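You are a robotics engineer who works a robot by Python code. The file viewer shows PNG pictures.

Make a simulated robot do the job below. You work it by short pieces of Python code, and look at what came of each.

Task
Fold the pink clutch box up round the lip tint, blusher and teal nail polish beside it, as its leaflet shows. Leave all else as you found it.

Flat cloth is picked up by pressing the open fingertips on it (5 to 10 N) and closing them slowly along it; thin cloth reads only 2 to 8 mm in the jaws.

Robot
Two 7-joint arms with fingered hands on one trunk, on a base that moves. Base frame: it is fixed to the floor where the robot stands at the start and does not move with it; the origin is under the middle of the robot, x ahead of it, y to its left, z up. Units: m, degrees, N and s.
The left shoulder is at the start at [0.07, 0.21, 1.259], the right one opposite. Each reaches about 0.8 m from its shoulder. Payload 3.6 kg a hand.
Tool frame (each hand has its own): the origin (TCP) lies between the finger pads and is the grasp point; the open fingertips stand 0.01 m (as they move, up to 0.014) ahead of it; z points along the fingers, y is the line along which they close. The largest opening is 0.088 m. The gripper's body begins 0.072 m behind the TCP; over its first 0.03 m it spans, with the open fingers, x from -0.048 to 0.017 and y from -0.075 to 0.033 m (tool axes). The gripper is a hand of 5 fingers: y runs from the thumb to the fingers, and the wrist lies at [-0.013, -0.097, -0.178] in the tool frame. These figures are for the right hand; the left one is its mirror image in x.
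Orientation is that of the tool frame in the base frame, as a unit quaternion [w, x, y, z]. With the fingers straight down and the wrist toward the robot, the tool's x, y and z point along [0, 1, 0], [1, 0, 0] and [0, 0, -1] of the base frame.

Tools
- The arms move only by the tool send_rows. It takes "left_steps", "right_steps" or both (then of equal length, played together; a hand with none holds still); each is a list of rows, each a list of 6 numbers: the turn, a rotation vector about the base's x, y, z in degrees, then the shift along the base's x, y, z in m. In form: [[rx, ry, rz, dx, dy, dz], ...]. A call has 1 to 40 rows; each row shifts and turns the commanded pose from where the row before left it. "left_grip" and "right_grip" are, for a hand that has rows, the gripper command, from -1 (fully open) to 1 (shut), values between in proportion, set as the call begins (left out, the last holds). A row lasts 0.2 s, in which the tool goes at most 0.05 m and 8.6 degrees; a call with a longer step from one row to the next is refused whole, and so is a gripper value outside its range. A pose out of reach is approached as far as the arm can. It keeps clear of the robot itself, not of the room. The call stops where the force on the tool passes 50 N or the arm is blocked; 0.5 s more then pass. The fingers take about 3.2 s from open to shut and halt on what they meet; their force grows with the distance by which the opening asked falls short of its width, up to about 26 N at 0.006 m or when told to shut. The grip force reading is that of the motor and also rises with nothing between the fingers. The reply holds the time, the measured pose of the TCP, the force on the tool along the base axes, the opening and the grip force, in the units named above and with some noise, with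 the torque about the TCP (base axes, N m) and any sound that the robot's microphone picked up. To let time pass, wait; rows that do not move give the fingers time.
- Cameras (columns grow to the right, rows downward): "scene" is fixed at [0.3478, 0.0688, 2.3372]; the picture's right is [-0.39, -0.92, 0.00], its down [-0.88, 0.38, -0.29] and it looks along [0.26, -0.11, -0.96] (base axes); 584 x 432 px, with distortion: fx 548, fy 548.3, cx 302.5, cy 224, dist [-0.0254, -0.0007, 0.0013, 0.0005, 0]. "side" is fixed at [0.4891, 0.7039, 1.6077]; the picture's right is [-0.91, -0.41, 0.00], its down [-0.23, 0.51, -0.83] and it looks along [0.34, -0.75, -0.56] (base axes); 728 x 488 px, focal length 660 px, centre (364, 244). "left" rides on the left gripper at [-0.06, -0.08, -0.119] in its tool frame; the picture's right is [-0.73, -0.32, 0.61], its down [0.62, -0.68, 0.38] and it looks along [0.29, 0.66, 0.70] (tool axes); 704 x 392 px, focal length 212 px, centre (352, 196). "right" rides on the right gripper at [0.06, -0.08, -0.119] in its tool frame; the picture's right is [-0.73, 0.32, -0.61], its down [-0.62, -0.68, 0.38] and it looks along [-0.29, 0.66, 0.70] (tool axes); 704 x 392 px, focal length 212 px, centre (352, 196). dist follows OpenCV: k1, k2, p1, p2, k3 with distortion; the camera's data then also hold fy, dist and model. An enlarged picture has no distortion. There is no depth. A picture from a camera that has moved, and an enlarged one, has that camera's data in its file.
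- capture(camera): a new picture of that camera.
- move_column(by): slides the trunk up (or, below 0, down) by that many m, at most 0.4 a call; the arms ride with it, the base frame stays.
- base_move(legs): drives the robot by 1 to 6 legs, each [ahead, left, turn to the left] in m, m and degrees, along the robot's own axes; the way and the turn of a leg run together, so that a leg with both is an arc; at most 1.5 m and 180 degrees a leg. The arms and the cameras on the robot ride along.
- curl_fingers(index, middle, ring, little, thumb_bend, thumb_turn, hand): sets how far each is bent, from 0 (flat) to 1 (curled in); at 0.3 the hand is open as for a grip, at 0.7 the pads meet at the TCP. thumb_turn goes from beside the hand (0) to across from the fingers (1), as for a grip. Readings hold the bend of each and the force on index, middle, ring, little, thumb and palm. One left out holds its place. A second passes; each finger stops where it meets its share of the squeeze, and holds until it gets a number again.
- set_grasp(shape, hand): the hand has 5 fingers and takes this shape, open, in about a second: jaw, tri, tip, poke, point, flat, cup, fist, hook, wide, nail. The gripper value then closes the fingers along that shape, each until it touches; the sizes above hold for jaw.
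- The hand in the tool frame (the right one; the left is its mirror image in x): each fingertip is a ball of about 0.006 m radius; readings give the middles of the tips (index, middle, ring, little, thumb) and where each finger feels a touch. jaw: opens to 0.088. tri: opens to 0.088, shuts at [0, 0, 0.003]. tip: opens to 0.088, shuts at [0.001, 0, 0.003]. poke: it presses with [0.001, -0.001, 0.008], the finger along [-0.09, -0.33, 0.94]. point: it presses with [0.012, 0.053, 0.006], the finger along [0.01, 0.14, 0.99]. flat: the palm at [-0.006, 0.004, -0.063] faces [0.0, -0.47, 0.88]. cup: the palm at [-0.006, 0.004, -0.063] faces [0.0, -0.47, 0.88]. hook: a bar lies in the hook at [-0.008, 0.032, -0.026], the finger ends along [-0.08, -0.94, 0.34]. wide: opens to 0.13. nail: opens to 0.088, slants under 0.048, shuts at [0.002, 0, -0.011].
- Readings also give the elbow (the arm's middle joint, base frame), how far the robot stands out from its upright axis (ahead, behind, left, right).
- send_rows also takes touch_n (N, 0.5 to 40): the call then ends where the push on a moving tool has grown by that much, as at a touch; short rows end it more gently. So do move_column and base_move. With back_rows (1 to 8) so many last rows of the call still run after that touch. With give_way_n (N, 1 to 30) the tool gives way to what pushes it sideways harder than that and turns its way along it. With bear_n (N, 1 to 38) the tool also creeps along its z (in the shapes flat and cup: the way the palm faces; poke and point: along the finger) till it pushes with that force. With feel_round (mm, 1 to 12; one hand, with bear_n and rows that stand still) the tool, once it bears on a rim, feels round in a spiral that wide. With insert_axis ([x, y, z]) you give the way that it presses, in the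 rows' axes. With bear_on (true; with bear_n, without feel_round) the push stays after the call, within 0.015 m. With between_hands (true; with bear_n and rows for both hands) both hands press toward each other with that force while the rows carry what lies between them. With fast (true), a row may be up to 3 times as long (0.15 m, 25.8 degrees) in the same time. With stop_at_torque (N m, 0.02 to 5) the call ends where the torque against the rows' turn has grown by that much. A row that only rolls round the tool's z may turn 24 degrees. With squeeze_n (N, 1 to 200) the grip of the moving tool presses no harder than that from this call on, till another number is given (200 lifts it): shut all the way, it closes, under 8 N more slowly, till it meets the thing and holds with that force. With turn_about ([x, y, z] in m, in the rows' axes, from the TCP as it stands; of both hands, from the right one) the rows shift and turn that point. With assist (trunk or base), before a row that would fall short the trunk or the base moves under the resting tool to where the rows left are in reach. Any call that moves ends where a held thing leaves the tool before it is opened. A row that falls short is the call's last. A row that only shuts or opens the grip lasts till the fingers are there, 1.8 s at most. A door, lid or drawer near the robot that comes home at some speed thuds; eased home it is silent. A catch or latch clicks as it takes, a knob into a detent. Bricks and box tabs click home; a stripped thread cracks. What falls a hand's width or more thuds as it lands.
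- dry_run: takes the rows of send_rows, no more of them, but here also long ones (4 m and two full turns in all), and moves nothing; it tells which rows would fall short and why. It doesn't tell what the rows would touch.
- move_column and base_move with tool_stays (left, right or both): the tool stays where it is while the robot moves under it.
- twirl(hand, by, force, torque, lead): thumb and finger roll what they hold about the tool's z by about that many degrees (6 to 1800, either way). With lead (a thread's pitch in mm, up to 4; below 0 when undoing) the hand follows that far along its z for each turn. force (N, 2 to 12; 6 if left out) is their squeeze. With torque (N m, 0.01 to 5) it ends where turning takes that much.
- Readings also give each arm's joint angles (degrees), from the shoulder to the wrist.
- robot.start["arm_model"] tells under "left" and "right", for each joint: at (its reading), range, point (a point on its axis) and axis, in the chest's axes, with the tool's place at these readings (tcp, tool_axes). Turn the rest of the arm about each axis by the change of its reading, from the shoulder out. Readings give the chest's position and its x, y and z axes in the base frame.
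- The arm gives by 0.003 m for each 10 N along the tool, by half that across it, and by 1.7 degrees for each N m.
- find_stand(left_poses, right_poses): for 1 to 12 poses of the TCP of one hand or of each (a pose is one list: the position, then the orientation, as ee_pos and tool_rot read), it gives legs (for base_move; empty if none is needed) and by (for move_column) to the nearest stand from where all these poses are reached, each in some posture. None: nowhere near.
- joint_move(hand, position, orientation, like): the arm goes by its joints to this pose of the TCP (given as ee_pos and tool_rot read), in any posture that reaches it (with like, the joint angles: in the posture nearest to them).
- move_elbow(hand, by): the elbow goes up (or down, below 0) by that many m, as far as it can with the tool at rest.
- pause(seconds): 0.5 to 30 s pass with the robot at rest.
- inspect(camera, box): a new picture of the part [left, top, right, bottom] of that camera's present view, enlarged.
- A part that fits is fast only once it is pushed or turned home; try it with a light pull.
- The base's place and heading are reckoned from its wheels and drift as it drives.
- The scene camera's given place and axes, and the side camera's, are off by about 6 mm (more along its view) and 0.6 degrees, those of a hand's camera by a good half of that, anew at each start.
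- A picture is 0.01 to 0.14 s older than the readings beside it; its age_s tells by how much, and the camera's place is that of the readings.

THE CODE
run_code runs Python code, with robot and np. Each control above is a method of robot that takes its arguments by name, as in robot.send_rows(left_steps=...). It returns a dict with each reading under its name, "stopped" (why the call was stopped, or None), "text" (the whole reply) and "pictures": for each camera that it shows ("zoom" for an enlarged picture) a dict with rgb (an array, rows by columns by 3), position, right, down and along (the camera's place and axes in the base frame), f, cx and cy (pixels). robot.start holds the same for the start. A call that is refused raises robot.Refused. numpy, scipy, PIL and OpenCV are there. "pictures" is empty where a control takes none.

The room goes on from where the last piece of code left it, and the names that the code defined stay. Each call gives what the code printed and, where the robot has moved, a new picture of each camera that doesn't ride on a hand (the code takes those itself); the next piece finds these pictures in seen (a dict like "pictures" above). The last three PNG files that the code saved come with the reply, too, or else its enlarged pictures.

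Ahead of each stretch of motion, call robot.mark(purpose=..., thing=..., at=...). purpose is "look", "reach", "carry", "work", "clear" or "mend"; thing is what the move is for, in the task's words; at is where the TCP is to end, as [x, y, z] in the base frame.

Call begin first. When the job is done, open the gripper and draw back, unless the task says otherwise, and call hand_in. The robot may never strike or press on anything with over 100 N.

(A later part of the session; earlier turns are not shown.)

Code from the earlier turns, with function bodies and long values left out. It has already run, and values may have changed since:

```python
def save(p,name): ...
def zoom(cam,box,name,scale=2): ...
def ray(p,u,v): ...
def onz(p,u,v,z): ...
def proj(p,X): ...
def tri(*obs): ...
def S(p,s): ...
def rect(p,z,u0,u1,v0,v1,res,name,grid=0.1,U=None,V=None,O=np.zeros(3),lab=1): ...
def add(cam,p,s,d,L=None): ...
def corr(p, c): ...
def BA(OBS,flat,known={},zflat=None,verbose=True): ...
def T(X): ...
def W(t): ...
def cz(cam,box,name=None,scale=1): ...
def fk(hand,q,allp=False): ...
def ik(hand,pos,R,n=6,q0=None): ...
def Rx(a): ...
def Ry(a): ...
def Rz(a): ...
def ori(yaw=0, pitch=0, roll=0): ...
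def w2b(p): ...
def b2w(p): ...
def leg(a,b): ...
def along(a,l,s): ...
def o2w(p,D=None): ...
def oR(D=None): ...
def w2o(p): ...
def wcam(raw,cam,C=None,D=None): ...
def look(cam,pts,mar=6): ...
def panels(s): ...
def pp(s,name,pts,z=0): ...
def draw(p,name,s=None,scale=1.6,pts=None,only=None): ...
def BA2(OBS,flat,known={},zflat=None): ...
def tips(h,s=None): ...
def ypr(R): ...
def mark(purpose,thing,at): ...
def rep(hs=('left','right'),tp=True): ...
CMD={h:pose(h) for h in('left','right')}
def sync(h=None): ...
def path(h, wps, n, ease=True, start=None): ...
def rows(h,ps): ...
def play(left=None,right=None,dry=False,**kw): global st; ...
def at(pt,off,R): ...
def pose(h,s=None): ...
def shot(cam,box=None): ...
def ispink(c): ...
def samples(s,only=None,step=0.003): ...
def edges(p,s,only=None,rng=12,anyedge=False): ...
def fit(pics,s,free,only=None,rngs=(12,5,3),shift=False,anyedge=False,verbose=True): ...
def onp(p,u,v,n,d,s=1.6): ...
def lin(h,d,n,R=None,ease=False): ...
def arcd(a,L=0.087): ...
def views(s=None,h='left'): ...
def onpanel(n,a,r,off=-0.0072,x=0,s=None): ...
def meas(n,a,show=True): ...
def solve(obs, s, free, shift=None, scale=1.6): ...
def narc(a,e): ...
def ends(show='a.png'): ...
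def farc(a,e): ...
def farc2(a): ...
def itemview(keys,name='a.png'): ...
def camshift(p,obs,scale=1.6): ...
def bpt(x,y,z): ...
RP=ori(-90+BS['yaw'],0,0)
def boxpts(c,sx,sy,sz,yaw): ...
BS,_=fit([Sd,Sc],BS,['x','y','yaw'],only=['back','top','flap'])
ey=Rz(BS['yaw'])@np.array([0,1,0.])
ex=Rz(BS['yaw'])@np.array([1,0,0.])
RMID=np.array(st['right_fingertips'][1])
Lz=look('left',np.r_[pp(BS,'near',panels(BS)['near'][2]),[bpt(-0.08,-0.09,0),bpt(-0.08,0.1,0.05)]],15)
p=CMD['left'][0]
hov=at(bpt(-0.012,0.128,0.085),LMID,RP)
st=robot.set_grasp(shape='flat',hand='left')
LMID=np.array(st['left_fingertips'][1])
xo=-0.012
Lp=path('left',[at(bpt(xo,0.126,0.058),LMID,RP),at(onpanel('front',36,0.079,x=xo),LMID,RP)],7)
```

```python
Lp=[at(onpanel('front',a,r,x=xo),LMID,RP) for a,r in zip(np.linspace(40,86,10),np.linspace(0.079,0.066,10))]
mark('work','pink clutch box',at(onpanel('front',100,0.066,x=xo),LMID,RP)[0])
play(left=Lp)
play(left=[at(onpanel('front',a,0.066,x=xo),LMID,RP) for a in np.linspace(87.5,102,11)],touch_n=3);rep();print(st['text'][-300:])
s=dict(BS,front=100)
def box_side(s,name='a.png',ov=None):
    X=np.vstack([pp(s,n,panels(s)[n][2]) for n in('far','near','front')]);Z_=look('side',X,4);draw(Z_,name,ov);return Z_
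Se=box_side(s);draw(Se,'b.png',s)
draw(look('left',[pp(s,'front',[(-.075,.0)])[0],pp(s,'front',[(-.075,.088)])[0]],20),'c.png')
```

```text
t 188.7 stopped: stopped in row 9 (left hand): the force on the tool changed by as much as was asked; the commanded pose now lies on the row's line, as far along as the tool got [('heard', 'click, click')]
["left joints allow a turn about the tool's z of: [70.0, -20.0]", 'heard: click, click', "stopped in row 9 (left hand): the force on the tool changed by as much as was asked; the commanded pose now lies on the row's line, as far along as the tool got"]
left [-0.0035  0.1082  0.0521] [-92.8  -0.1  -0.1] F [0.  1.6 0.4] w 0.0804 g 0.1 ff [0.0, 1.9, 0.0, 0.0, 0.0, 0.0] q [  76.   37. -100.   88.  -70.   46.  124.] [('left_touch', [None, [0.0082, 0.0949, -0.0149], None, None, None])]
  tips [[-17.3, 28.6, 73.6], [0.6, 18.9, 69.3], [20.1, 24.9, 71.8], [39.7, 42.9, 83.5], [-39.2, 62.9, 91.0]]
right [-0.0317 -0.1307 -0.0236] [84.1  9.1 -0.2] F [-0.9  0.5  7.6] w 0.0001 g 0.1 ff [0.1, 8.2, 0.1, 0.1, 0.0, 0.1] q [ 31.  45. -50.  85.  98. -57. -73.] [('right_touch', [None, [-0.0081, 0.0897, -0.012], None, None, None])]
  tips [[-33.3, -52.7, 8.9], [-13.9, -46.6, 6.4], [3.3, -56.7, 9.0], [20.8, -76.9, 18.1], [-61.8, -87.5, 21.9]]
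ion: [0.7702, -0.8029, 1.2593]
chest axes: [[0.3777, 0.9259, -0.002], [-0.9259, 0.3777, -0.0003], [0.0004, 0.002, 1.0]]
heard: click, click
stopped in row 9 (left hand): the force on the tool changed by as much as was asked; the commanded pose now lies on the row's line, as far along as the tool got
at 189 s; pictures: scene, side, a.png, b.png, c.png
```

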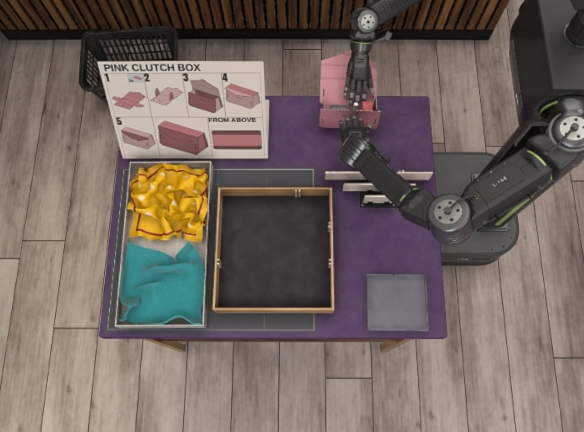

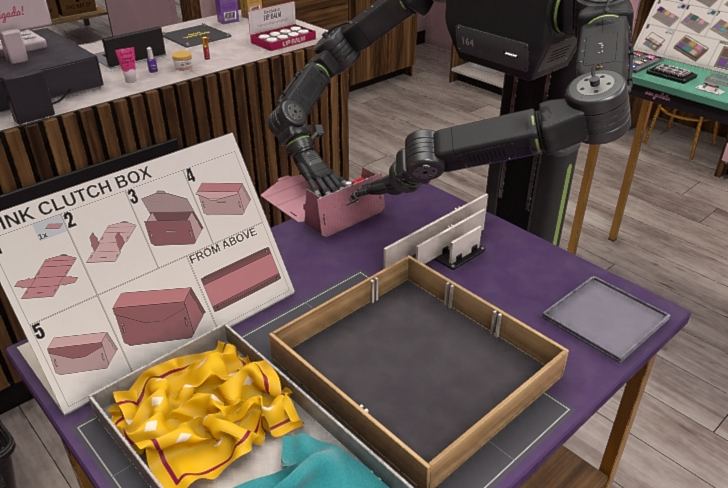

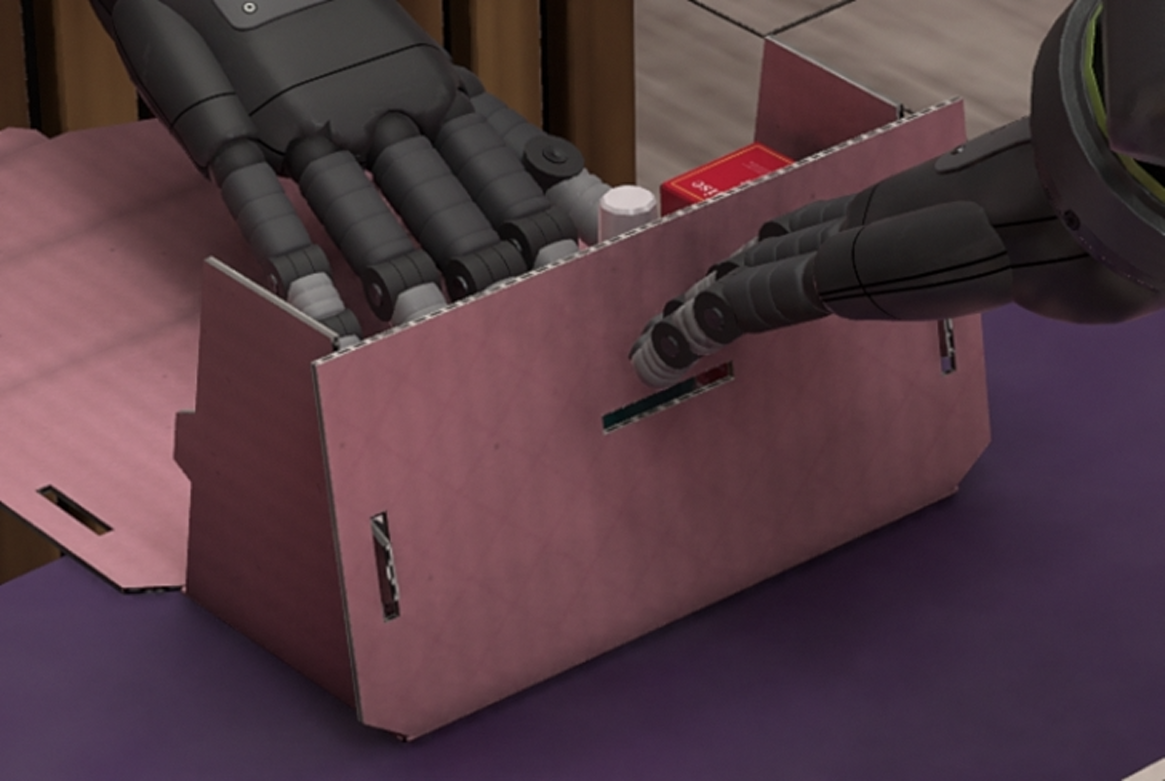

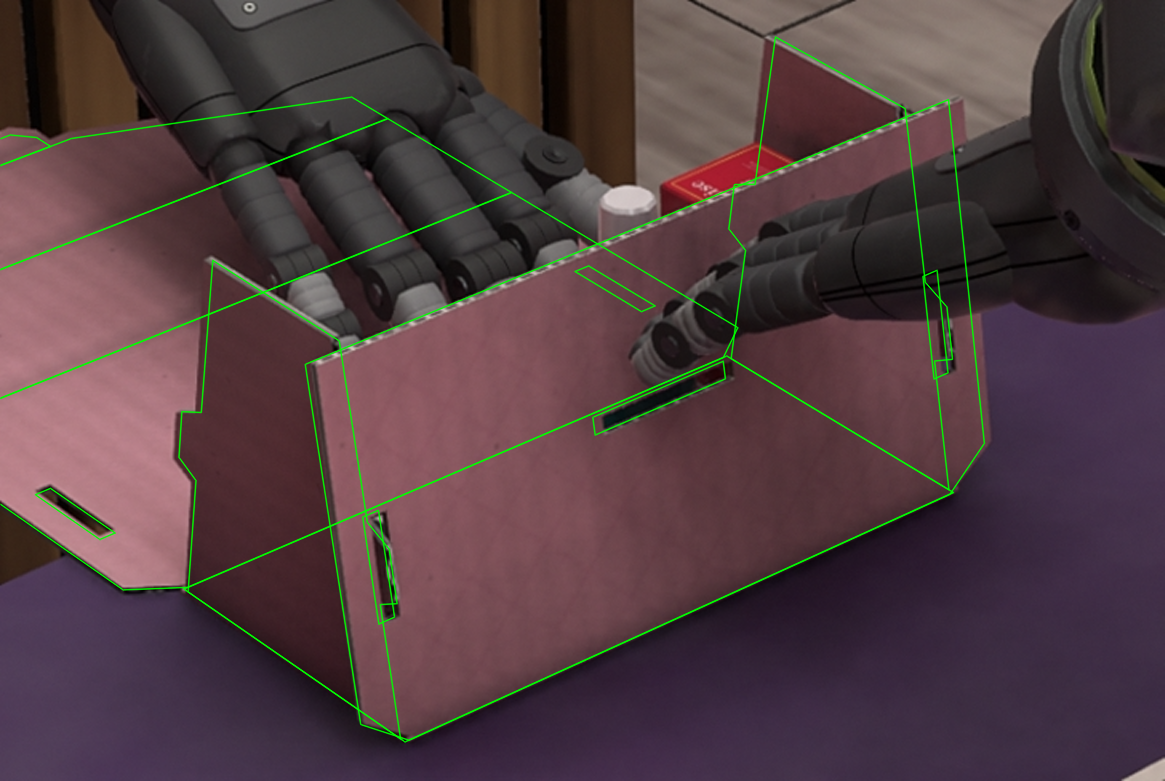

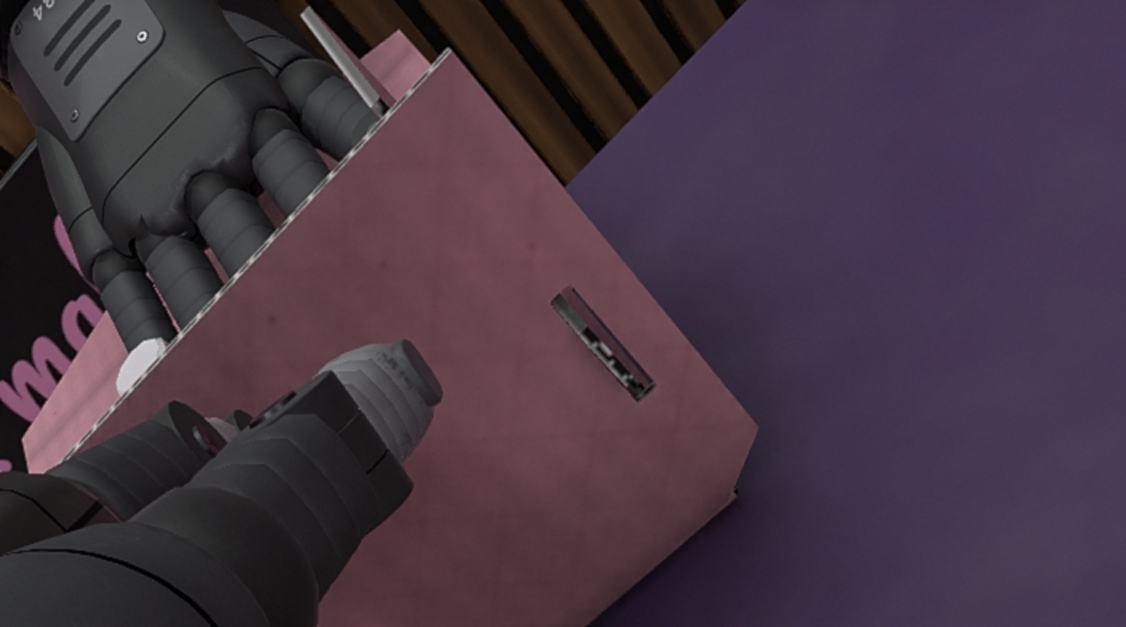

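```python
play(left=lin('left',-ey*0.003+[0,0,-0.001],4),touch_n=4);rep()
Se=box_side(s,'a.png',s)
draw(look('left',[pp(s,'front',[(-.075,.0)])[0],pp(s,'front',[(-.075,.088)])[0]],20),'b.png')
draw(look('scene',[bpt(-.09,-.04,0.09),bpt(.09,.05,0)],3),'c.png',scale=2)
```

```text
t 190.1 stopped: None []
["left joints allow a turn about the tool's z of: [70.0, -20.0]"]
left [-0.0036  0.1054  0.0511] [-92.8   0.2  -0.1] F [0.3 2.  0.1] w 0.0804 g 0.1 ff [0.0, 2.9, 0.0, 0.0, 0.0, 0.1] q [ 75.  37. -99.  87. -70.  46. 124.] [('left_touch', [None, [0.0085, 0.0968, -0.0179], None, None, None])]
  tips [[-17.4, 25.8, 72.9], [0.2, 14.1, 69.1], [19.9, 22.2, 71.2], [39.6, 40.2, 82.7], [-39.3, 60.2, 90.3]]
right [-0.0319 -0.131  -0.0235] [84.   9.2 -0.2] F [-0.8 -0.1  7.6] w 0.0001 g 0.1 ff [0.1, 8.0, 0.1, 0.1, 0.0, 0.1] q [ 31.  45. -50.  85.  98. -57. -73.] [('right_touch', [None, [-0.0087, 0.0892, -0.0127], None, None, None])]
  tips [[-33.2, -53.0, 9.2], [-13.8, -47.0, 6.7], [3.3, -57.1, 9.2], [20.8, -77.3, 18.3], [-61.9, -87.7, 22.1]]
at 190 s; pictures: scene, side, a.png, b.png, c.png
```

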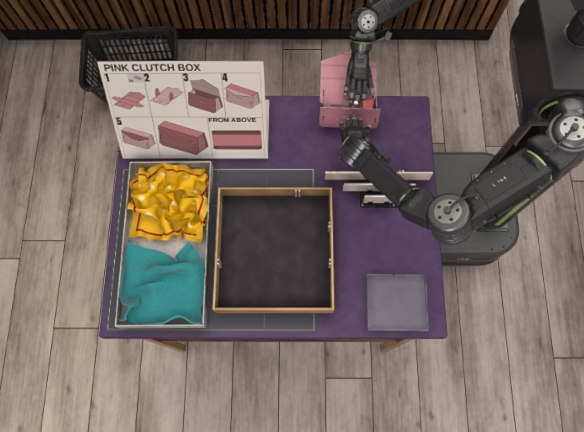

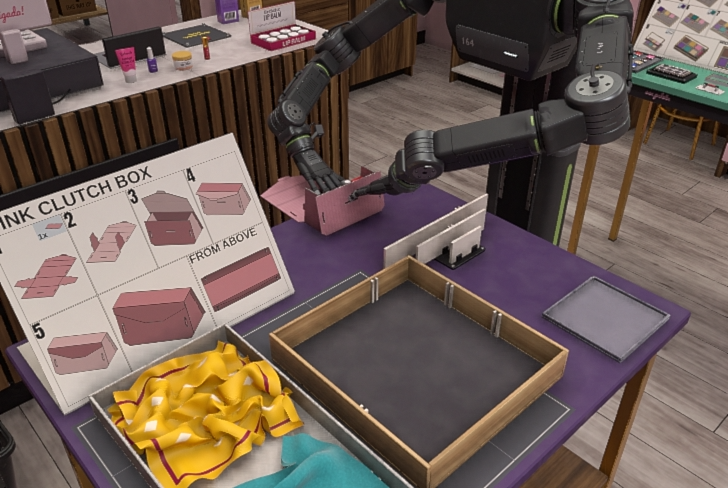

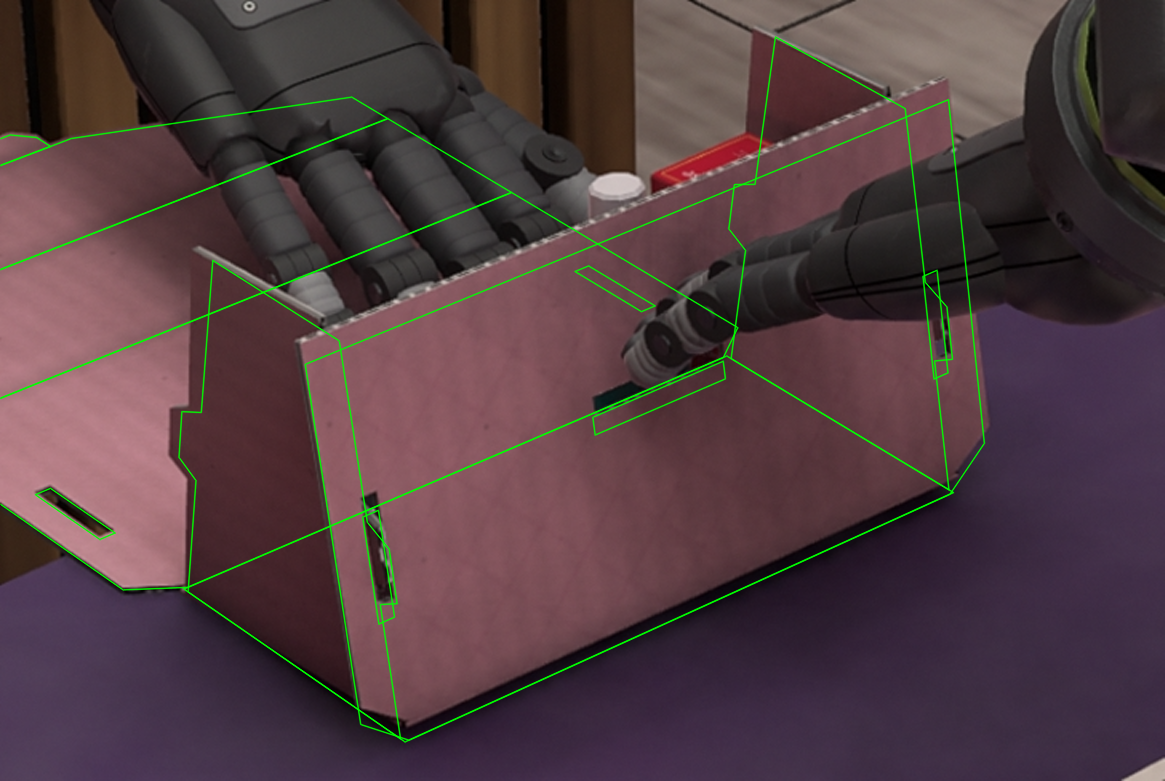

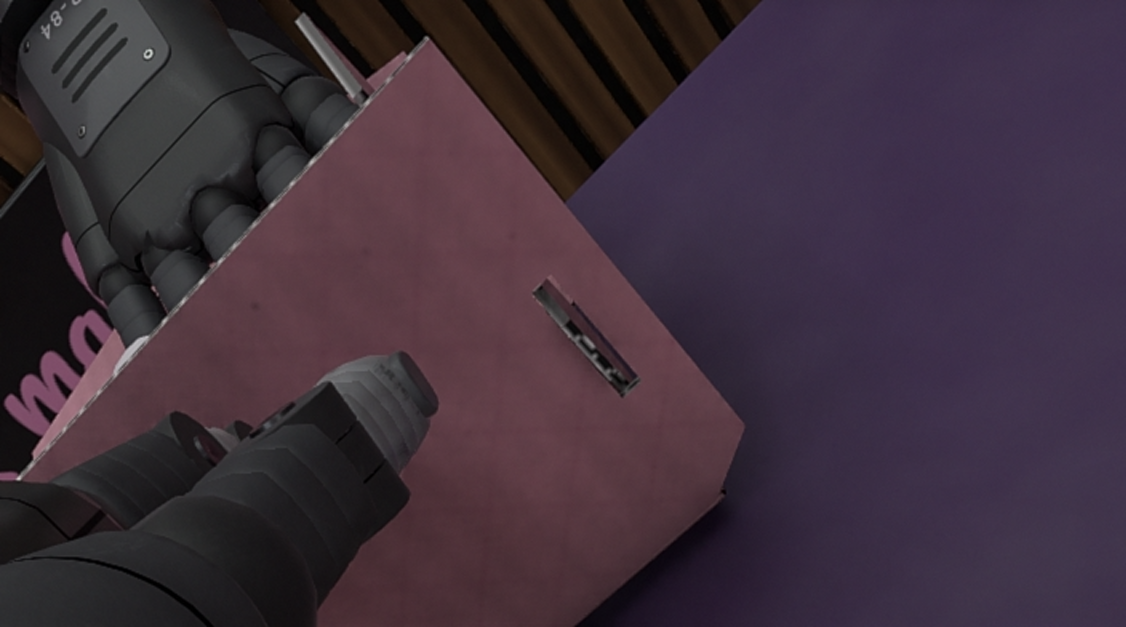

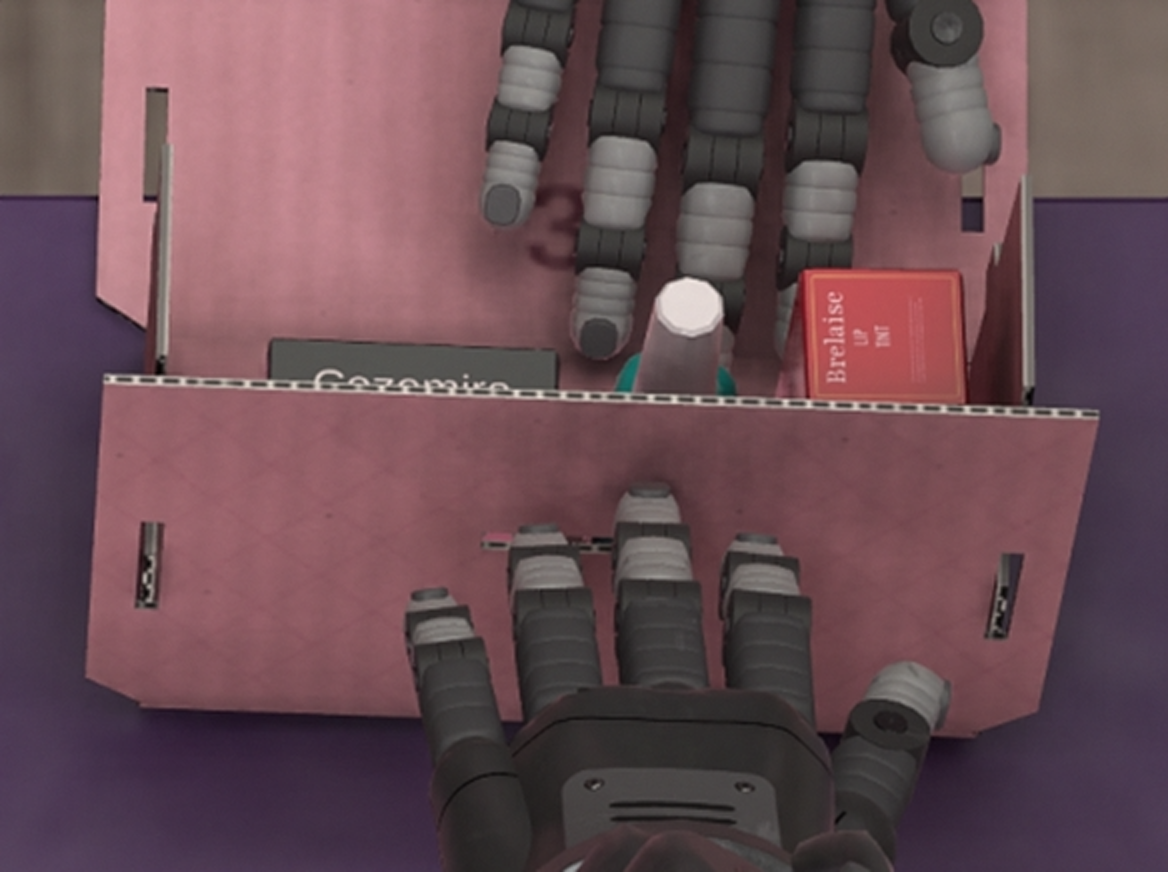

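```python
mark('work','pink clutch box',CMD['left'][0]+ey*0.012)
play(left=lin('left',ey*0.012+[0,0,0.002],6));rep(['left'])
BS['front']=97.7
Sd,Sc=views();BS,_=fit([Sd,Sc],BS,['x','y','yaw'],only=['back','top','flap'])
Se=box_side(BS,'a.png',BS)
draw(look('scene',[bpt(-.09,-.04,0.09),bpt(.09,.05,0)],3),'c.png',BS,scale=2)
RE=ori(-90+BS['yaw'],20,0)
Lp=path('left',[at(bpt(-0.008,0.048,0.102),LMID,ori(-93,10,0)),at(bpt(-0.004,0.016,0.104),LMID,RE),at(bpt(-0.004,0.016,0.097),LMID,RE)],9)
play(left=Lp,dry=True)
```

```text
t 192.1 stopped: None []
["left joints allow a turn about the tool's z of: [70.0, -20.0]"]
left [-0.0028  0.1157  0.0523] [-93.   -0.2  -0. ] F [-0.1 -0.1  0.5] w 0.0804 g 0.0 ff [0.0, 0.0, 0.0, 0.2, 0.0, 0.0] q [ 76.  38. -99.  88. -69.  47. 123.] []
  tips [[-16.9, 36.1, 73.6], [2.0, 25.8, 68.9], [20.5, 32.3, 71.9], [40.2, 50.2, 83.6], [-38.7, 70.4, 91.1]]
n [93, 139] med 0.23 {'x': 0.0106, 'y': -0.0208, 'yaw': -3.3157} shift []
every row is in reach
left fingertips at the last pose, as now bent (base frame): [[0.983, -0.366, 0.961], [1.0, -0.353, 0.96], [1.0, -0.333, 0.96], [0.989, -0.307, 0.964], [0.939, -0.372, 0.966]]
at 192 s; pictures: scene, side, a.png, c.png
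```

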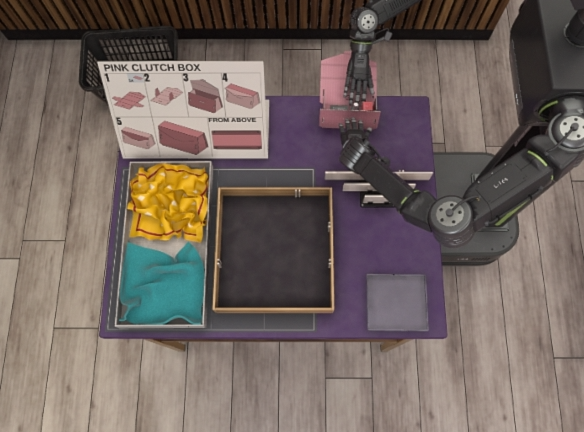

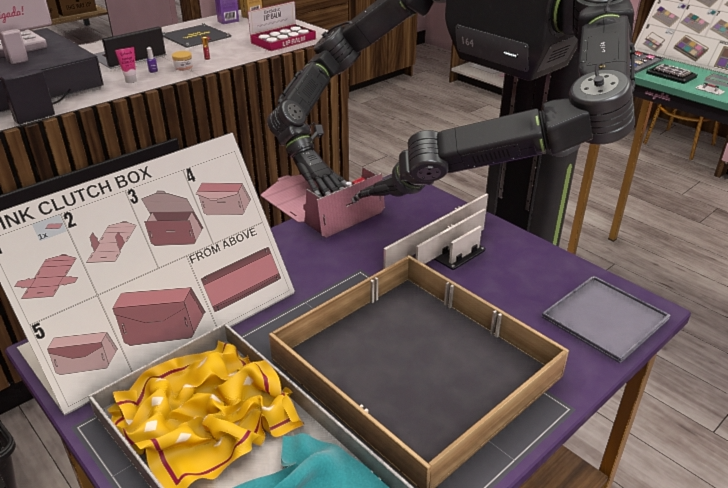

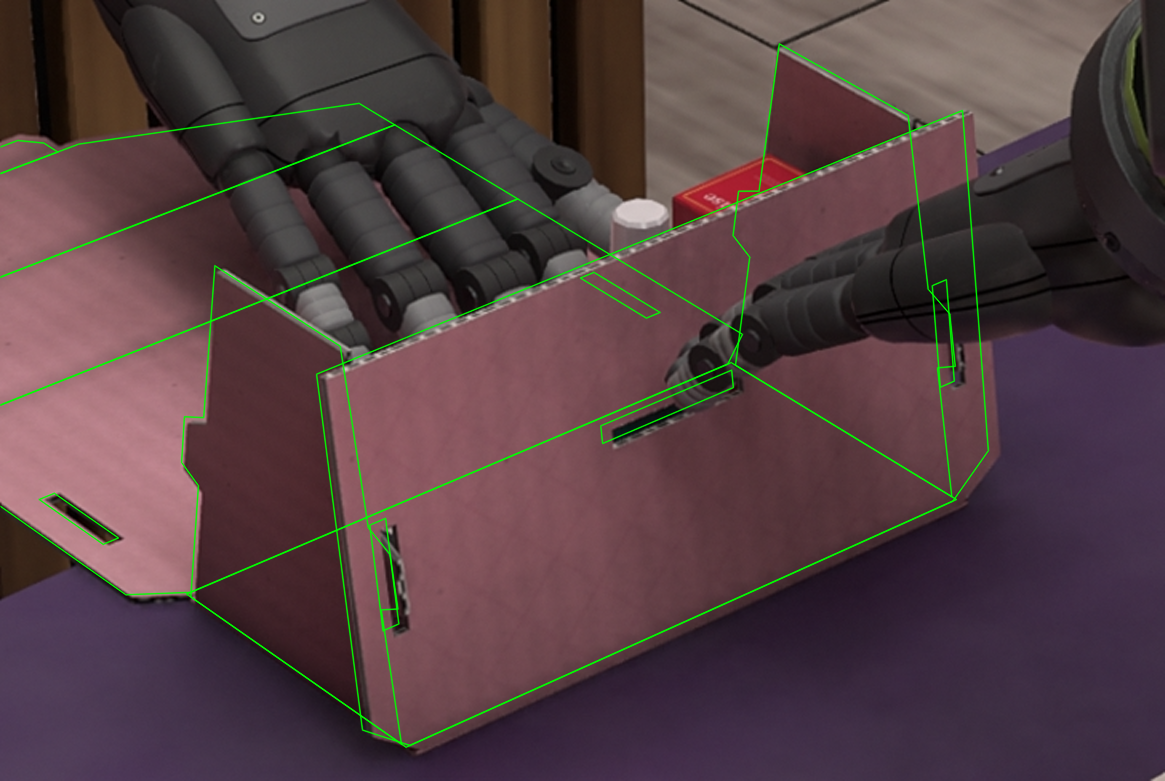

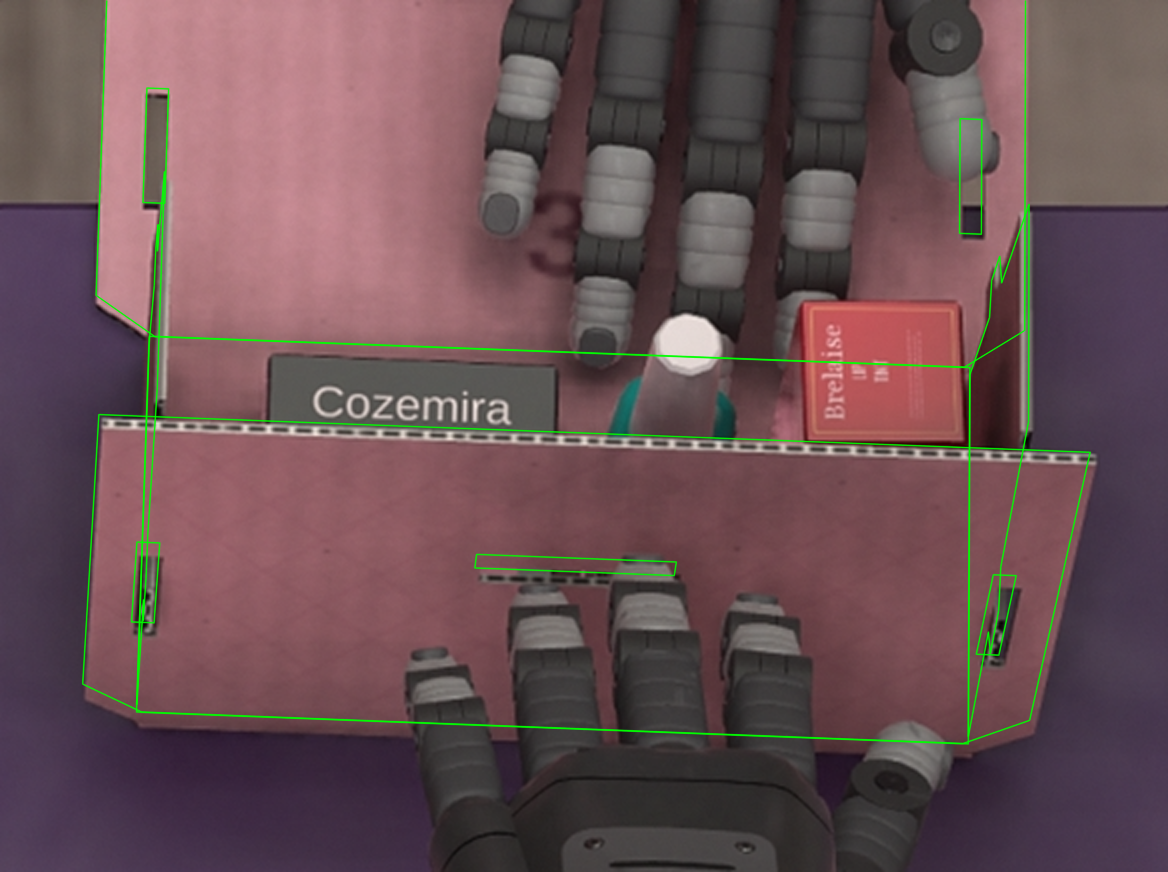

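```python
BS.update(x=0.0102,y=-0.0191,front=98.3,far=90.5)
Lp=path('left',[at(bpt(-0.008,0.046,0.102),LMID,ori(-93,10,0)),at(bpt(-0.004,0.015,0.104),LMID,RE),at(bpt(-0.004,0.015,0.097),LMID,RE)],9)
mark('work','pink clutch box',Lp[-1][0])
play(left=Lp)
play(left=[CMD['left']]*6,bear_n=5,bear_on=True);rep()
Se=box_side(BS,'a.png',BS)
sync('right');p,R_=CMD['right']
RU=ori(80,30,0)
Rp=lin('right',[0,-0.002,0.024],4)
Rp+=path('right',[at(bpt(-0.035,-0.10,0.035),RMID,ori(83,15,0)),at(bpt(-0.06,-0.218,0.022),RMID,ori(80,28,0)),at(bpt(-0.06,-0.22,-0.014),RMID,RU)],12,start=Rp[-1])
play(right=Rp,dry=True)
```

```text
t 196.4 stopped: None []
["left joints allow a turn about the tool's z of: [70.0, -30.0]"]
left [0.0018 0.0737 0.0416] [-93.6  20.2   0.1] F [-0.4  0.1  1.1] w 0.0 g 0.0 ff [1.3, 0.1, 0.8, 0.1, 0.0, 0.0] q [ 61.  35. -85.  78. -51.  46.  98.] [('left_mean force', [0.01, 0.19, 0.36]), ('left_touch', [[-0.0099, 0.0797, -0.0187], None, [0.0274, 0.0783, -0.0179], None, None])]
  tips [[-12.8, 4.9, 90.6], [6.3, -4.8, 88.4], [23.8, 1.0, 90.4], [44.9, 22.6, 93.1], [-33.7, 45.3, 94.3]]
right [-0.0302 -0.1289 -0.0241] [84.2  9.1 -0.1] F [-0.6  2.6  7.2] w 0.0001 g 0.0 ff [0.0, 7.8, 0.1, 0.0, 0.1, 0.0] q [ 31.  45. -50.  85.  97. -58. -73.] [('right_mean force', [-1.25, 0.29, 7.97]), ('right_touch', [None, [-0.0097, 0.0883, -0.0126], None, None, None])]
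  tips [[-31.7, -50.8, 8.3], [-13.0, -45.5, 6.9], [4.9, -54.9, 8.3], [22.4, -75.0, 17.4], [-60.2, -85.6, 21.4]]
every row is in reach
right fingertips at the last pose, as now bent (base frame): [[1.186, -0.529, 0.839], [1.189, -0.508, 0.841], [1.205, -0.497, 0.84], [1.233, -0.491, 0.842], [1.207, -0.57, 0.84]]
at 196 s; pictures: scene, side, a.png
```

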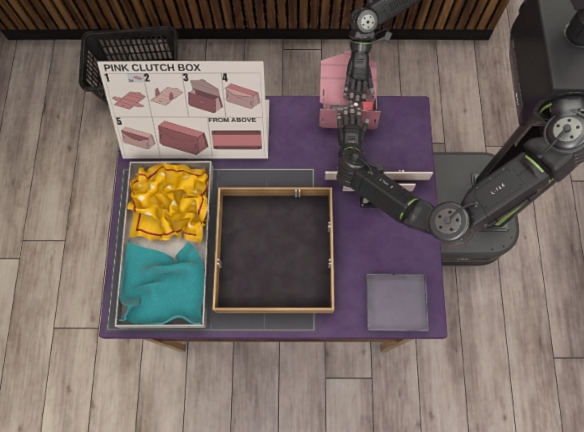

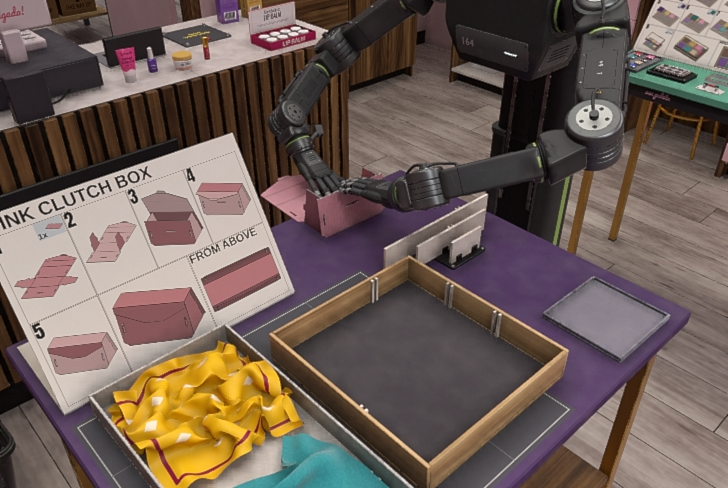

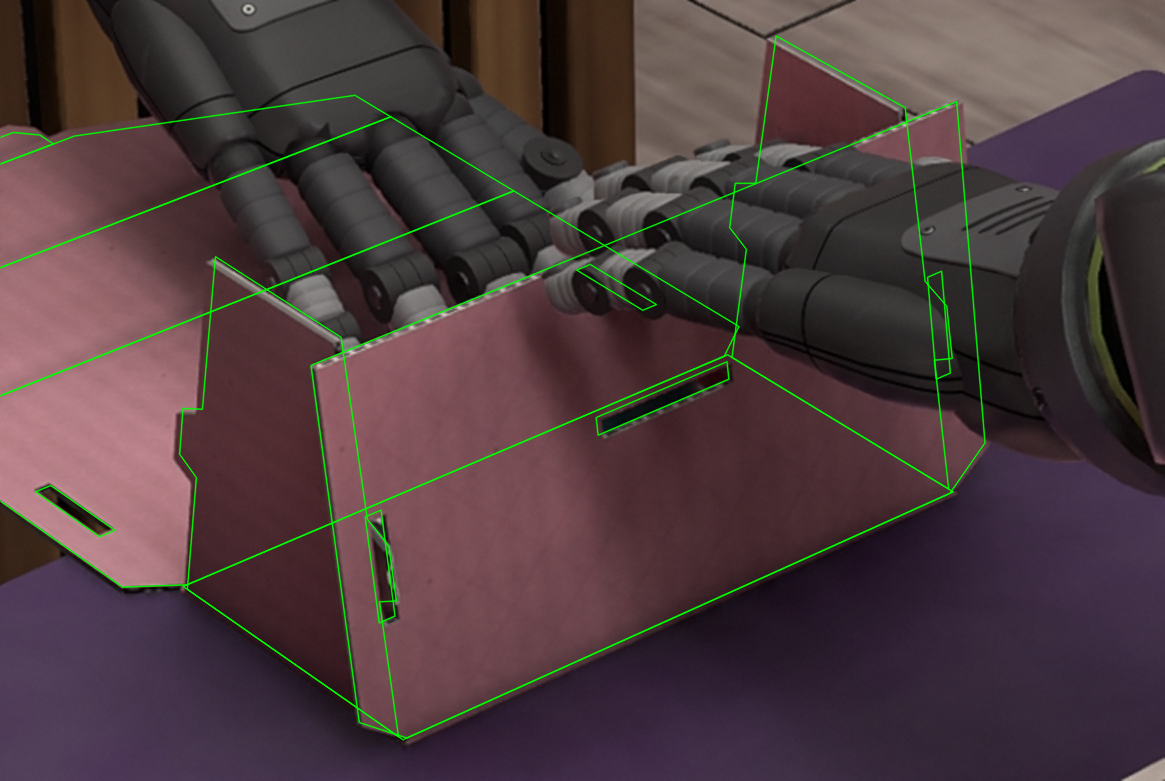

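```python
mark('reach','pink clutch box',Rp[-1][0])
play(right=Rp);rep()
Sd,Sc=views();draw(Sd,'a.png',BS,pts=tips('right'));draw(shot('right'),'b.png',BS)
sync('right');RMID=np.array(st['right_fingertips'][1])
def bk(a,r,x,pit,yaw=82): R_=ori(yaw,pit,0);return at(onpanel('back',a,r,-0.0075,-x),RMID,R_)
Rp=path('right',[at(bpt(-0.057,-0.185,-0.013),RMID,ori(80,33,0)),bk(2,0.135,-0.054,35,80),bk(10,0.118,-0.045,36,80),bk(20,0.098,-0.034,36),bk(32,0.08,-0.022,33),bk(46,0.072,-0.012,28),bk(60,0.07,-0.005,22,84),bk(74,0.068,-0.003,16,85),bk(85,0.066,-0.003,12,86)],24)
play(right=Rp,dry=True)
```

```text
t 200.2 stopped: None []
["right joints allow a turn about the tool's z of: [90.0, 0.0]"]
left [0.0021 0.0736 0.0443] [-93.6  20.7   0.2] F [-0.9 -1.   8.9] w 0.0 g 0.0 ff [5.0, 0.0, 4.4, 0.0, 0.0, 0.0] q [ 60.  36. -84.  78. -51.  47.  98.] [('left_touch', [[-0.0105, 0.0753, -0.017], None, [0.0265, 0.0765, -0.0169], None, None])]
  tips [[-12.2, 6.6, 90.4], [6.4, -4.6, 91.8], [25.0, 2.6, 89.6], [45.0, 23.0, 96.3], [-33.5, 45.6, 97.2]]
right [-0.0832 -0.3058 -0.076 ] [79.8 29.1  0.1] F [-0.7 -0.2  0.9] w 0.0001 g 0.1 ff [0.0, 0.0, 0.0, 0.1, 0.0, 0.0] q [  25.   48.  -47.   43.  138.  -81. -125.] []
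  tips [[-81.4, -243.4, -18.9], [-62.3, -239.4, -17.9], [-45.3, -250.2, -19.2], [-29.7, -273.5, -17.0], [-112.9, -278.2, -19.4]]
every row is in reach
right fingertips at the last pose, as now bent (base frame): [[1.056, -0.404, 0.926], [1.056, -0.384, 0.924], [1.071, -0.371, 0.926], [1.097, -0.361, 0.934], [1.079, -0.442, 0.937]]
at 200 s; pictures: scene, side, a.png, b.png
```

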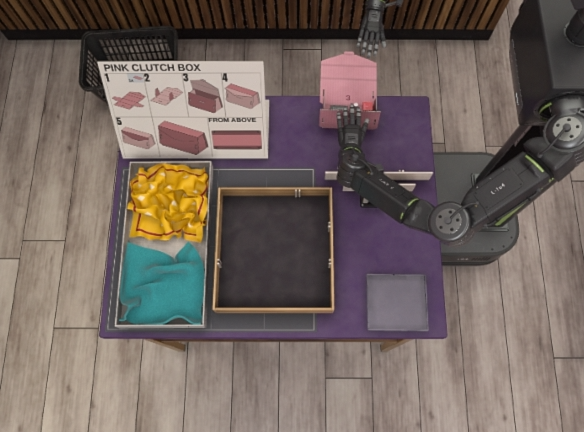

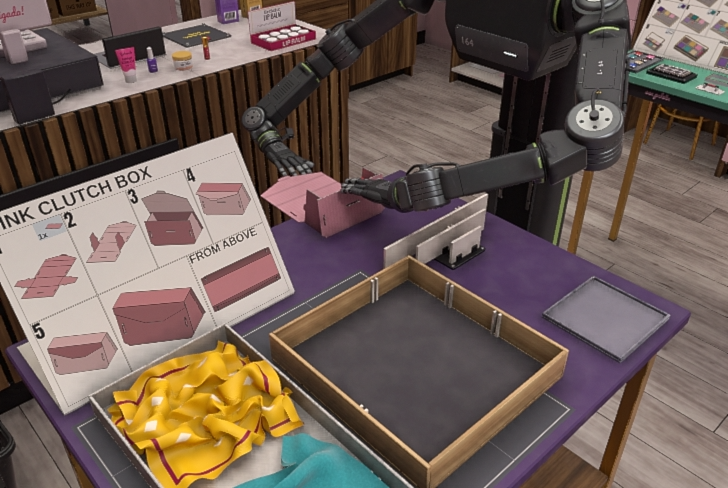

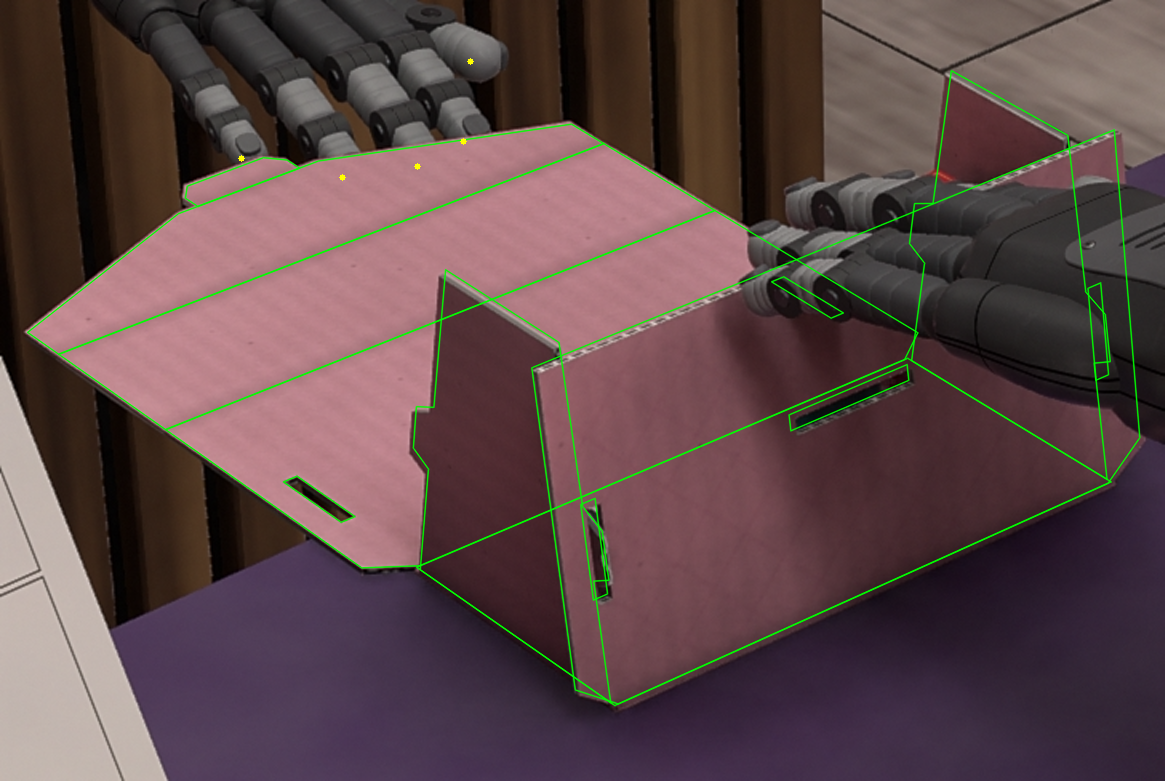

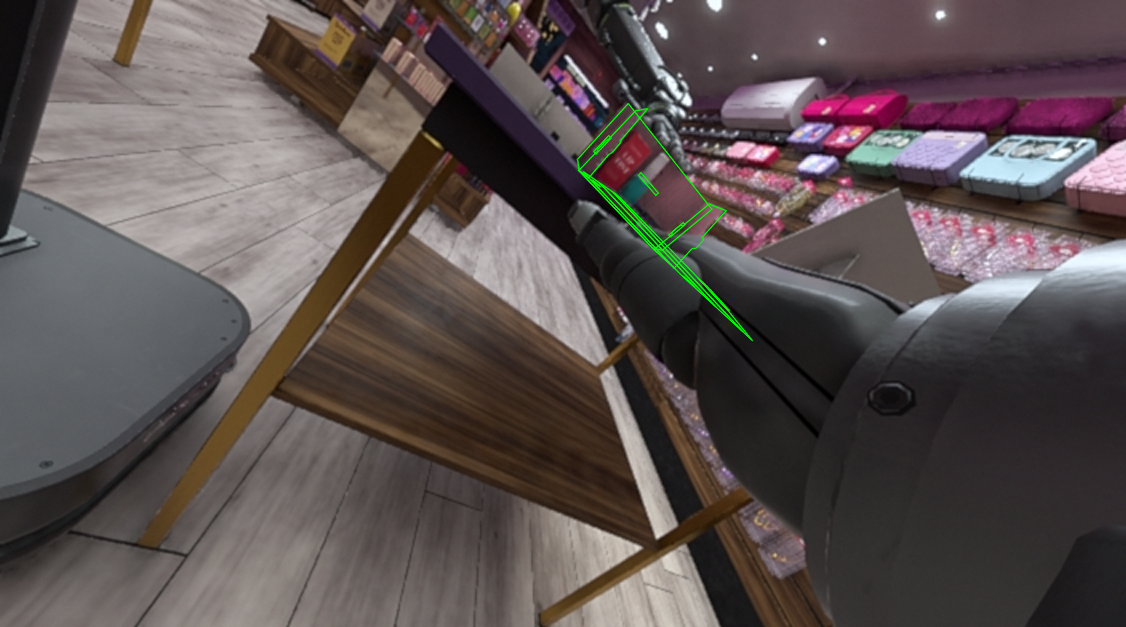

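```python
mark('work','pink clutch box',Rp[-1][0])
play(right=Rp);rep()
s=dict(BS,back=85)
Sd,Sc=views(s);draw(Sd,'a.png',s);draw(Sc,'c.png',s,scale=2)
draw(look('right',[pp(s,'back',[(.075,.0)])[0],pp(s,'back',[(.075,.088)])[0]],20),'b.png')
```

```text
t 205.7 stopped: None []
["right joints allow a turn about the tool's z of: [40.0, -110.0]"]
left [0.0029 0.074  0.0371] [-93.6  20.6   0. ] F [0.4 1.7 4.1] w 0.0 g 0.1 ff [5.9, 1.1, 0.1, 0.1, 0.1, 0.0] q [ 60.  35. -84.  77. -51.  47.  97.] [('left_touch', [[-0.0063, 0.0877, -0.0204], [0.0056, 0.0882, -0.0167], None, None, None])]
  tips [[-11.1, 7.0, 83.9], [8.0, -4.1, 84.0], [25.8, 2.6, 85.2], [46.1, 23.2, 88.9], [-32.4, 45.8, 90.1]]
right [-0.0118 -0.1518  0.0291] [85.9 11.7 -0. ] F [ 0.8 -1.5 -1.6] w 0.0001 g 0.1 ff [0.0, 2.2, 0.1, 0.0, 0.1, 0.0] q [ 44.  51. -62.  84. 112. -58. -77.] [('right_touch', [None, [-0.0053, 0.0959, -0.0152], None, None, None])]
  tips [[-15.8, -75.3, 65.0], [3.9, -68.9, 63.3], [20.9, -78.2, 65.0], [39.0, -98.1, 73.2], [-43.2, -111.5, 76.5]]
at 206 s; pictures: scene, side, a.png, c.png, b.png
```

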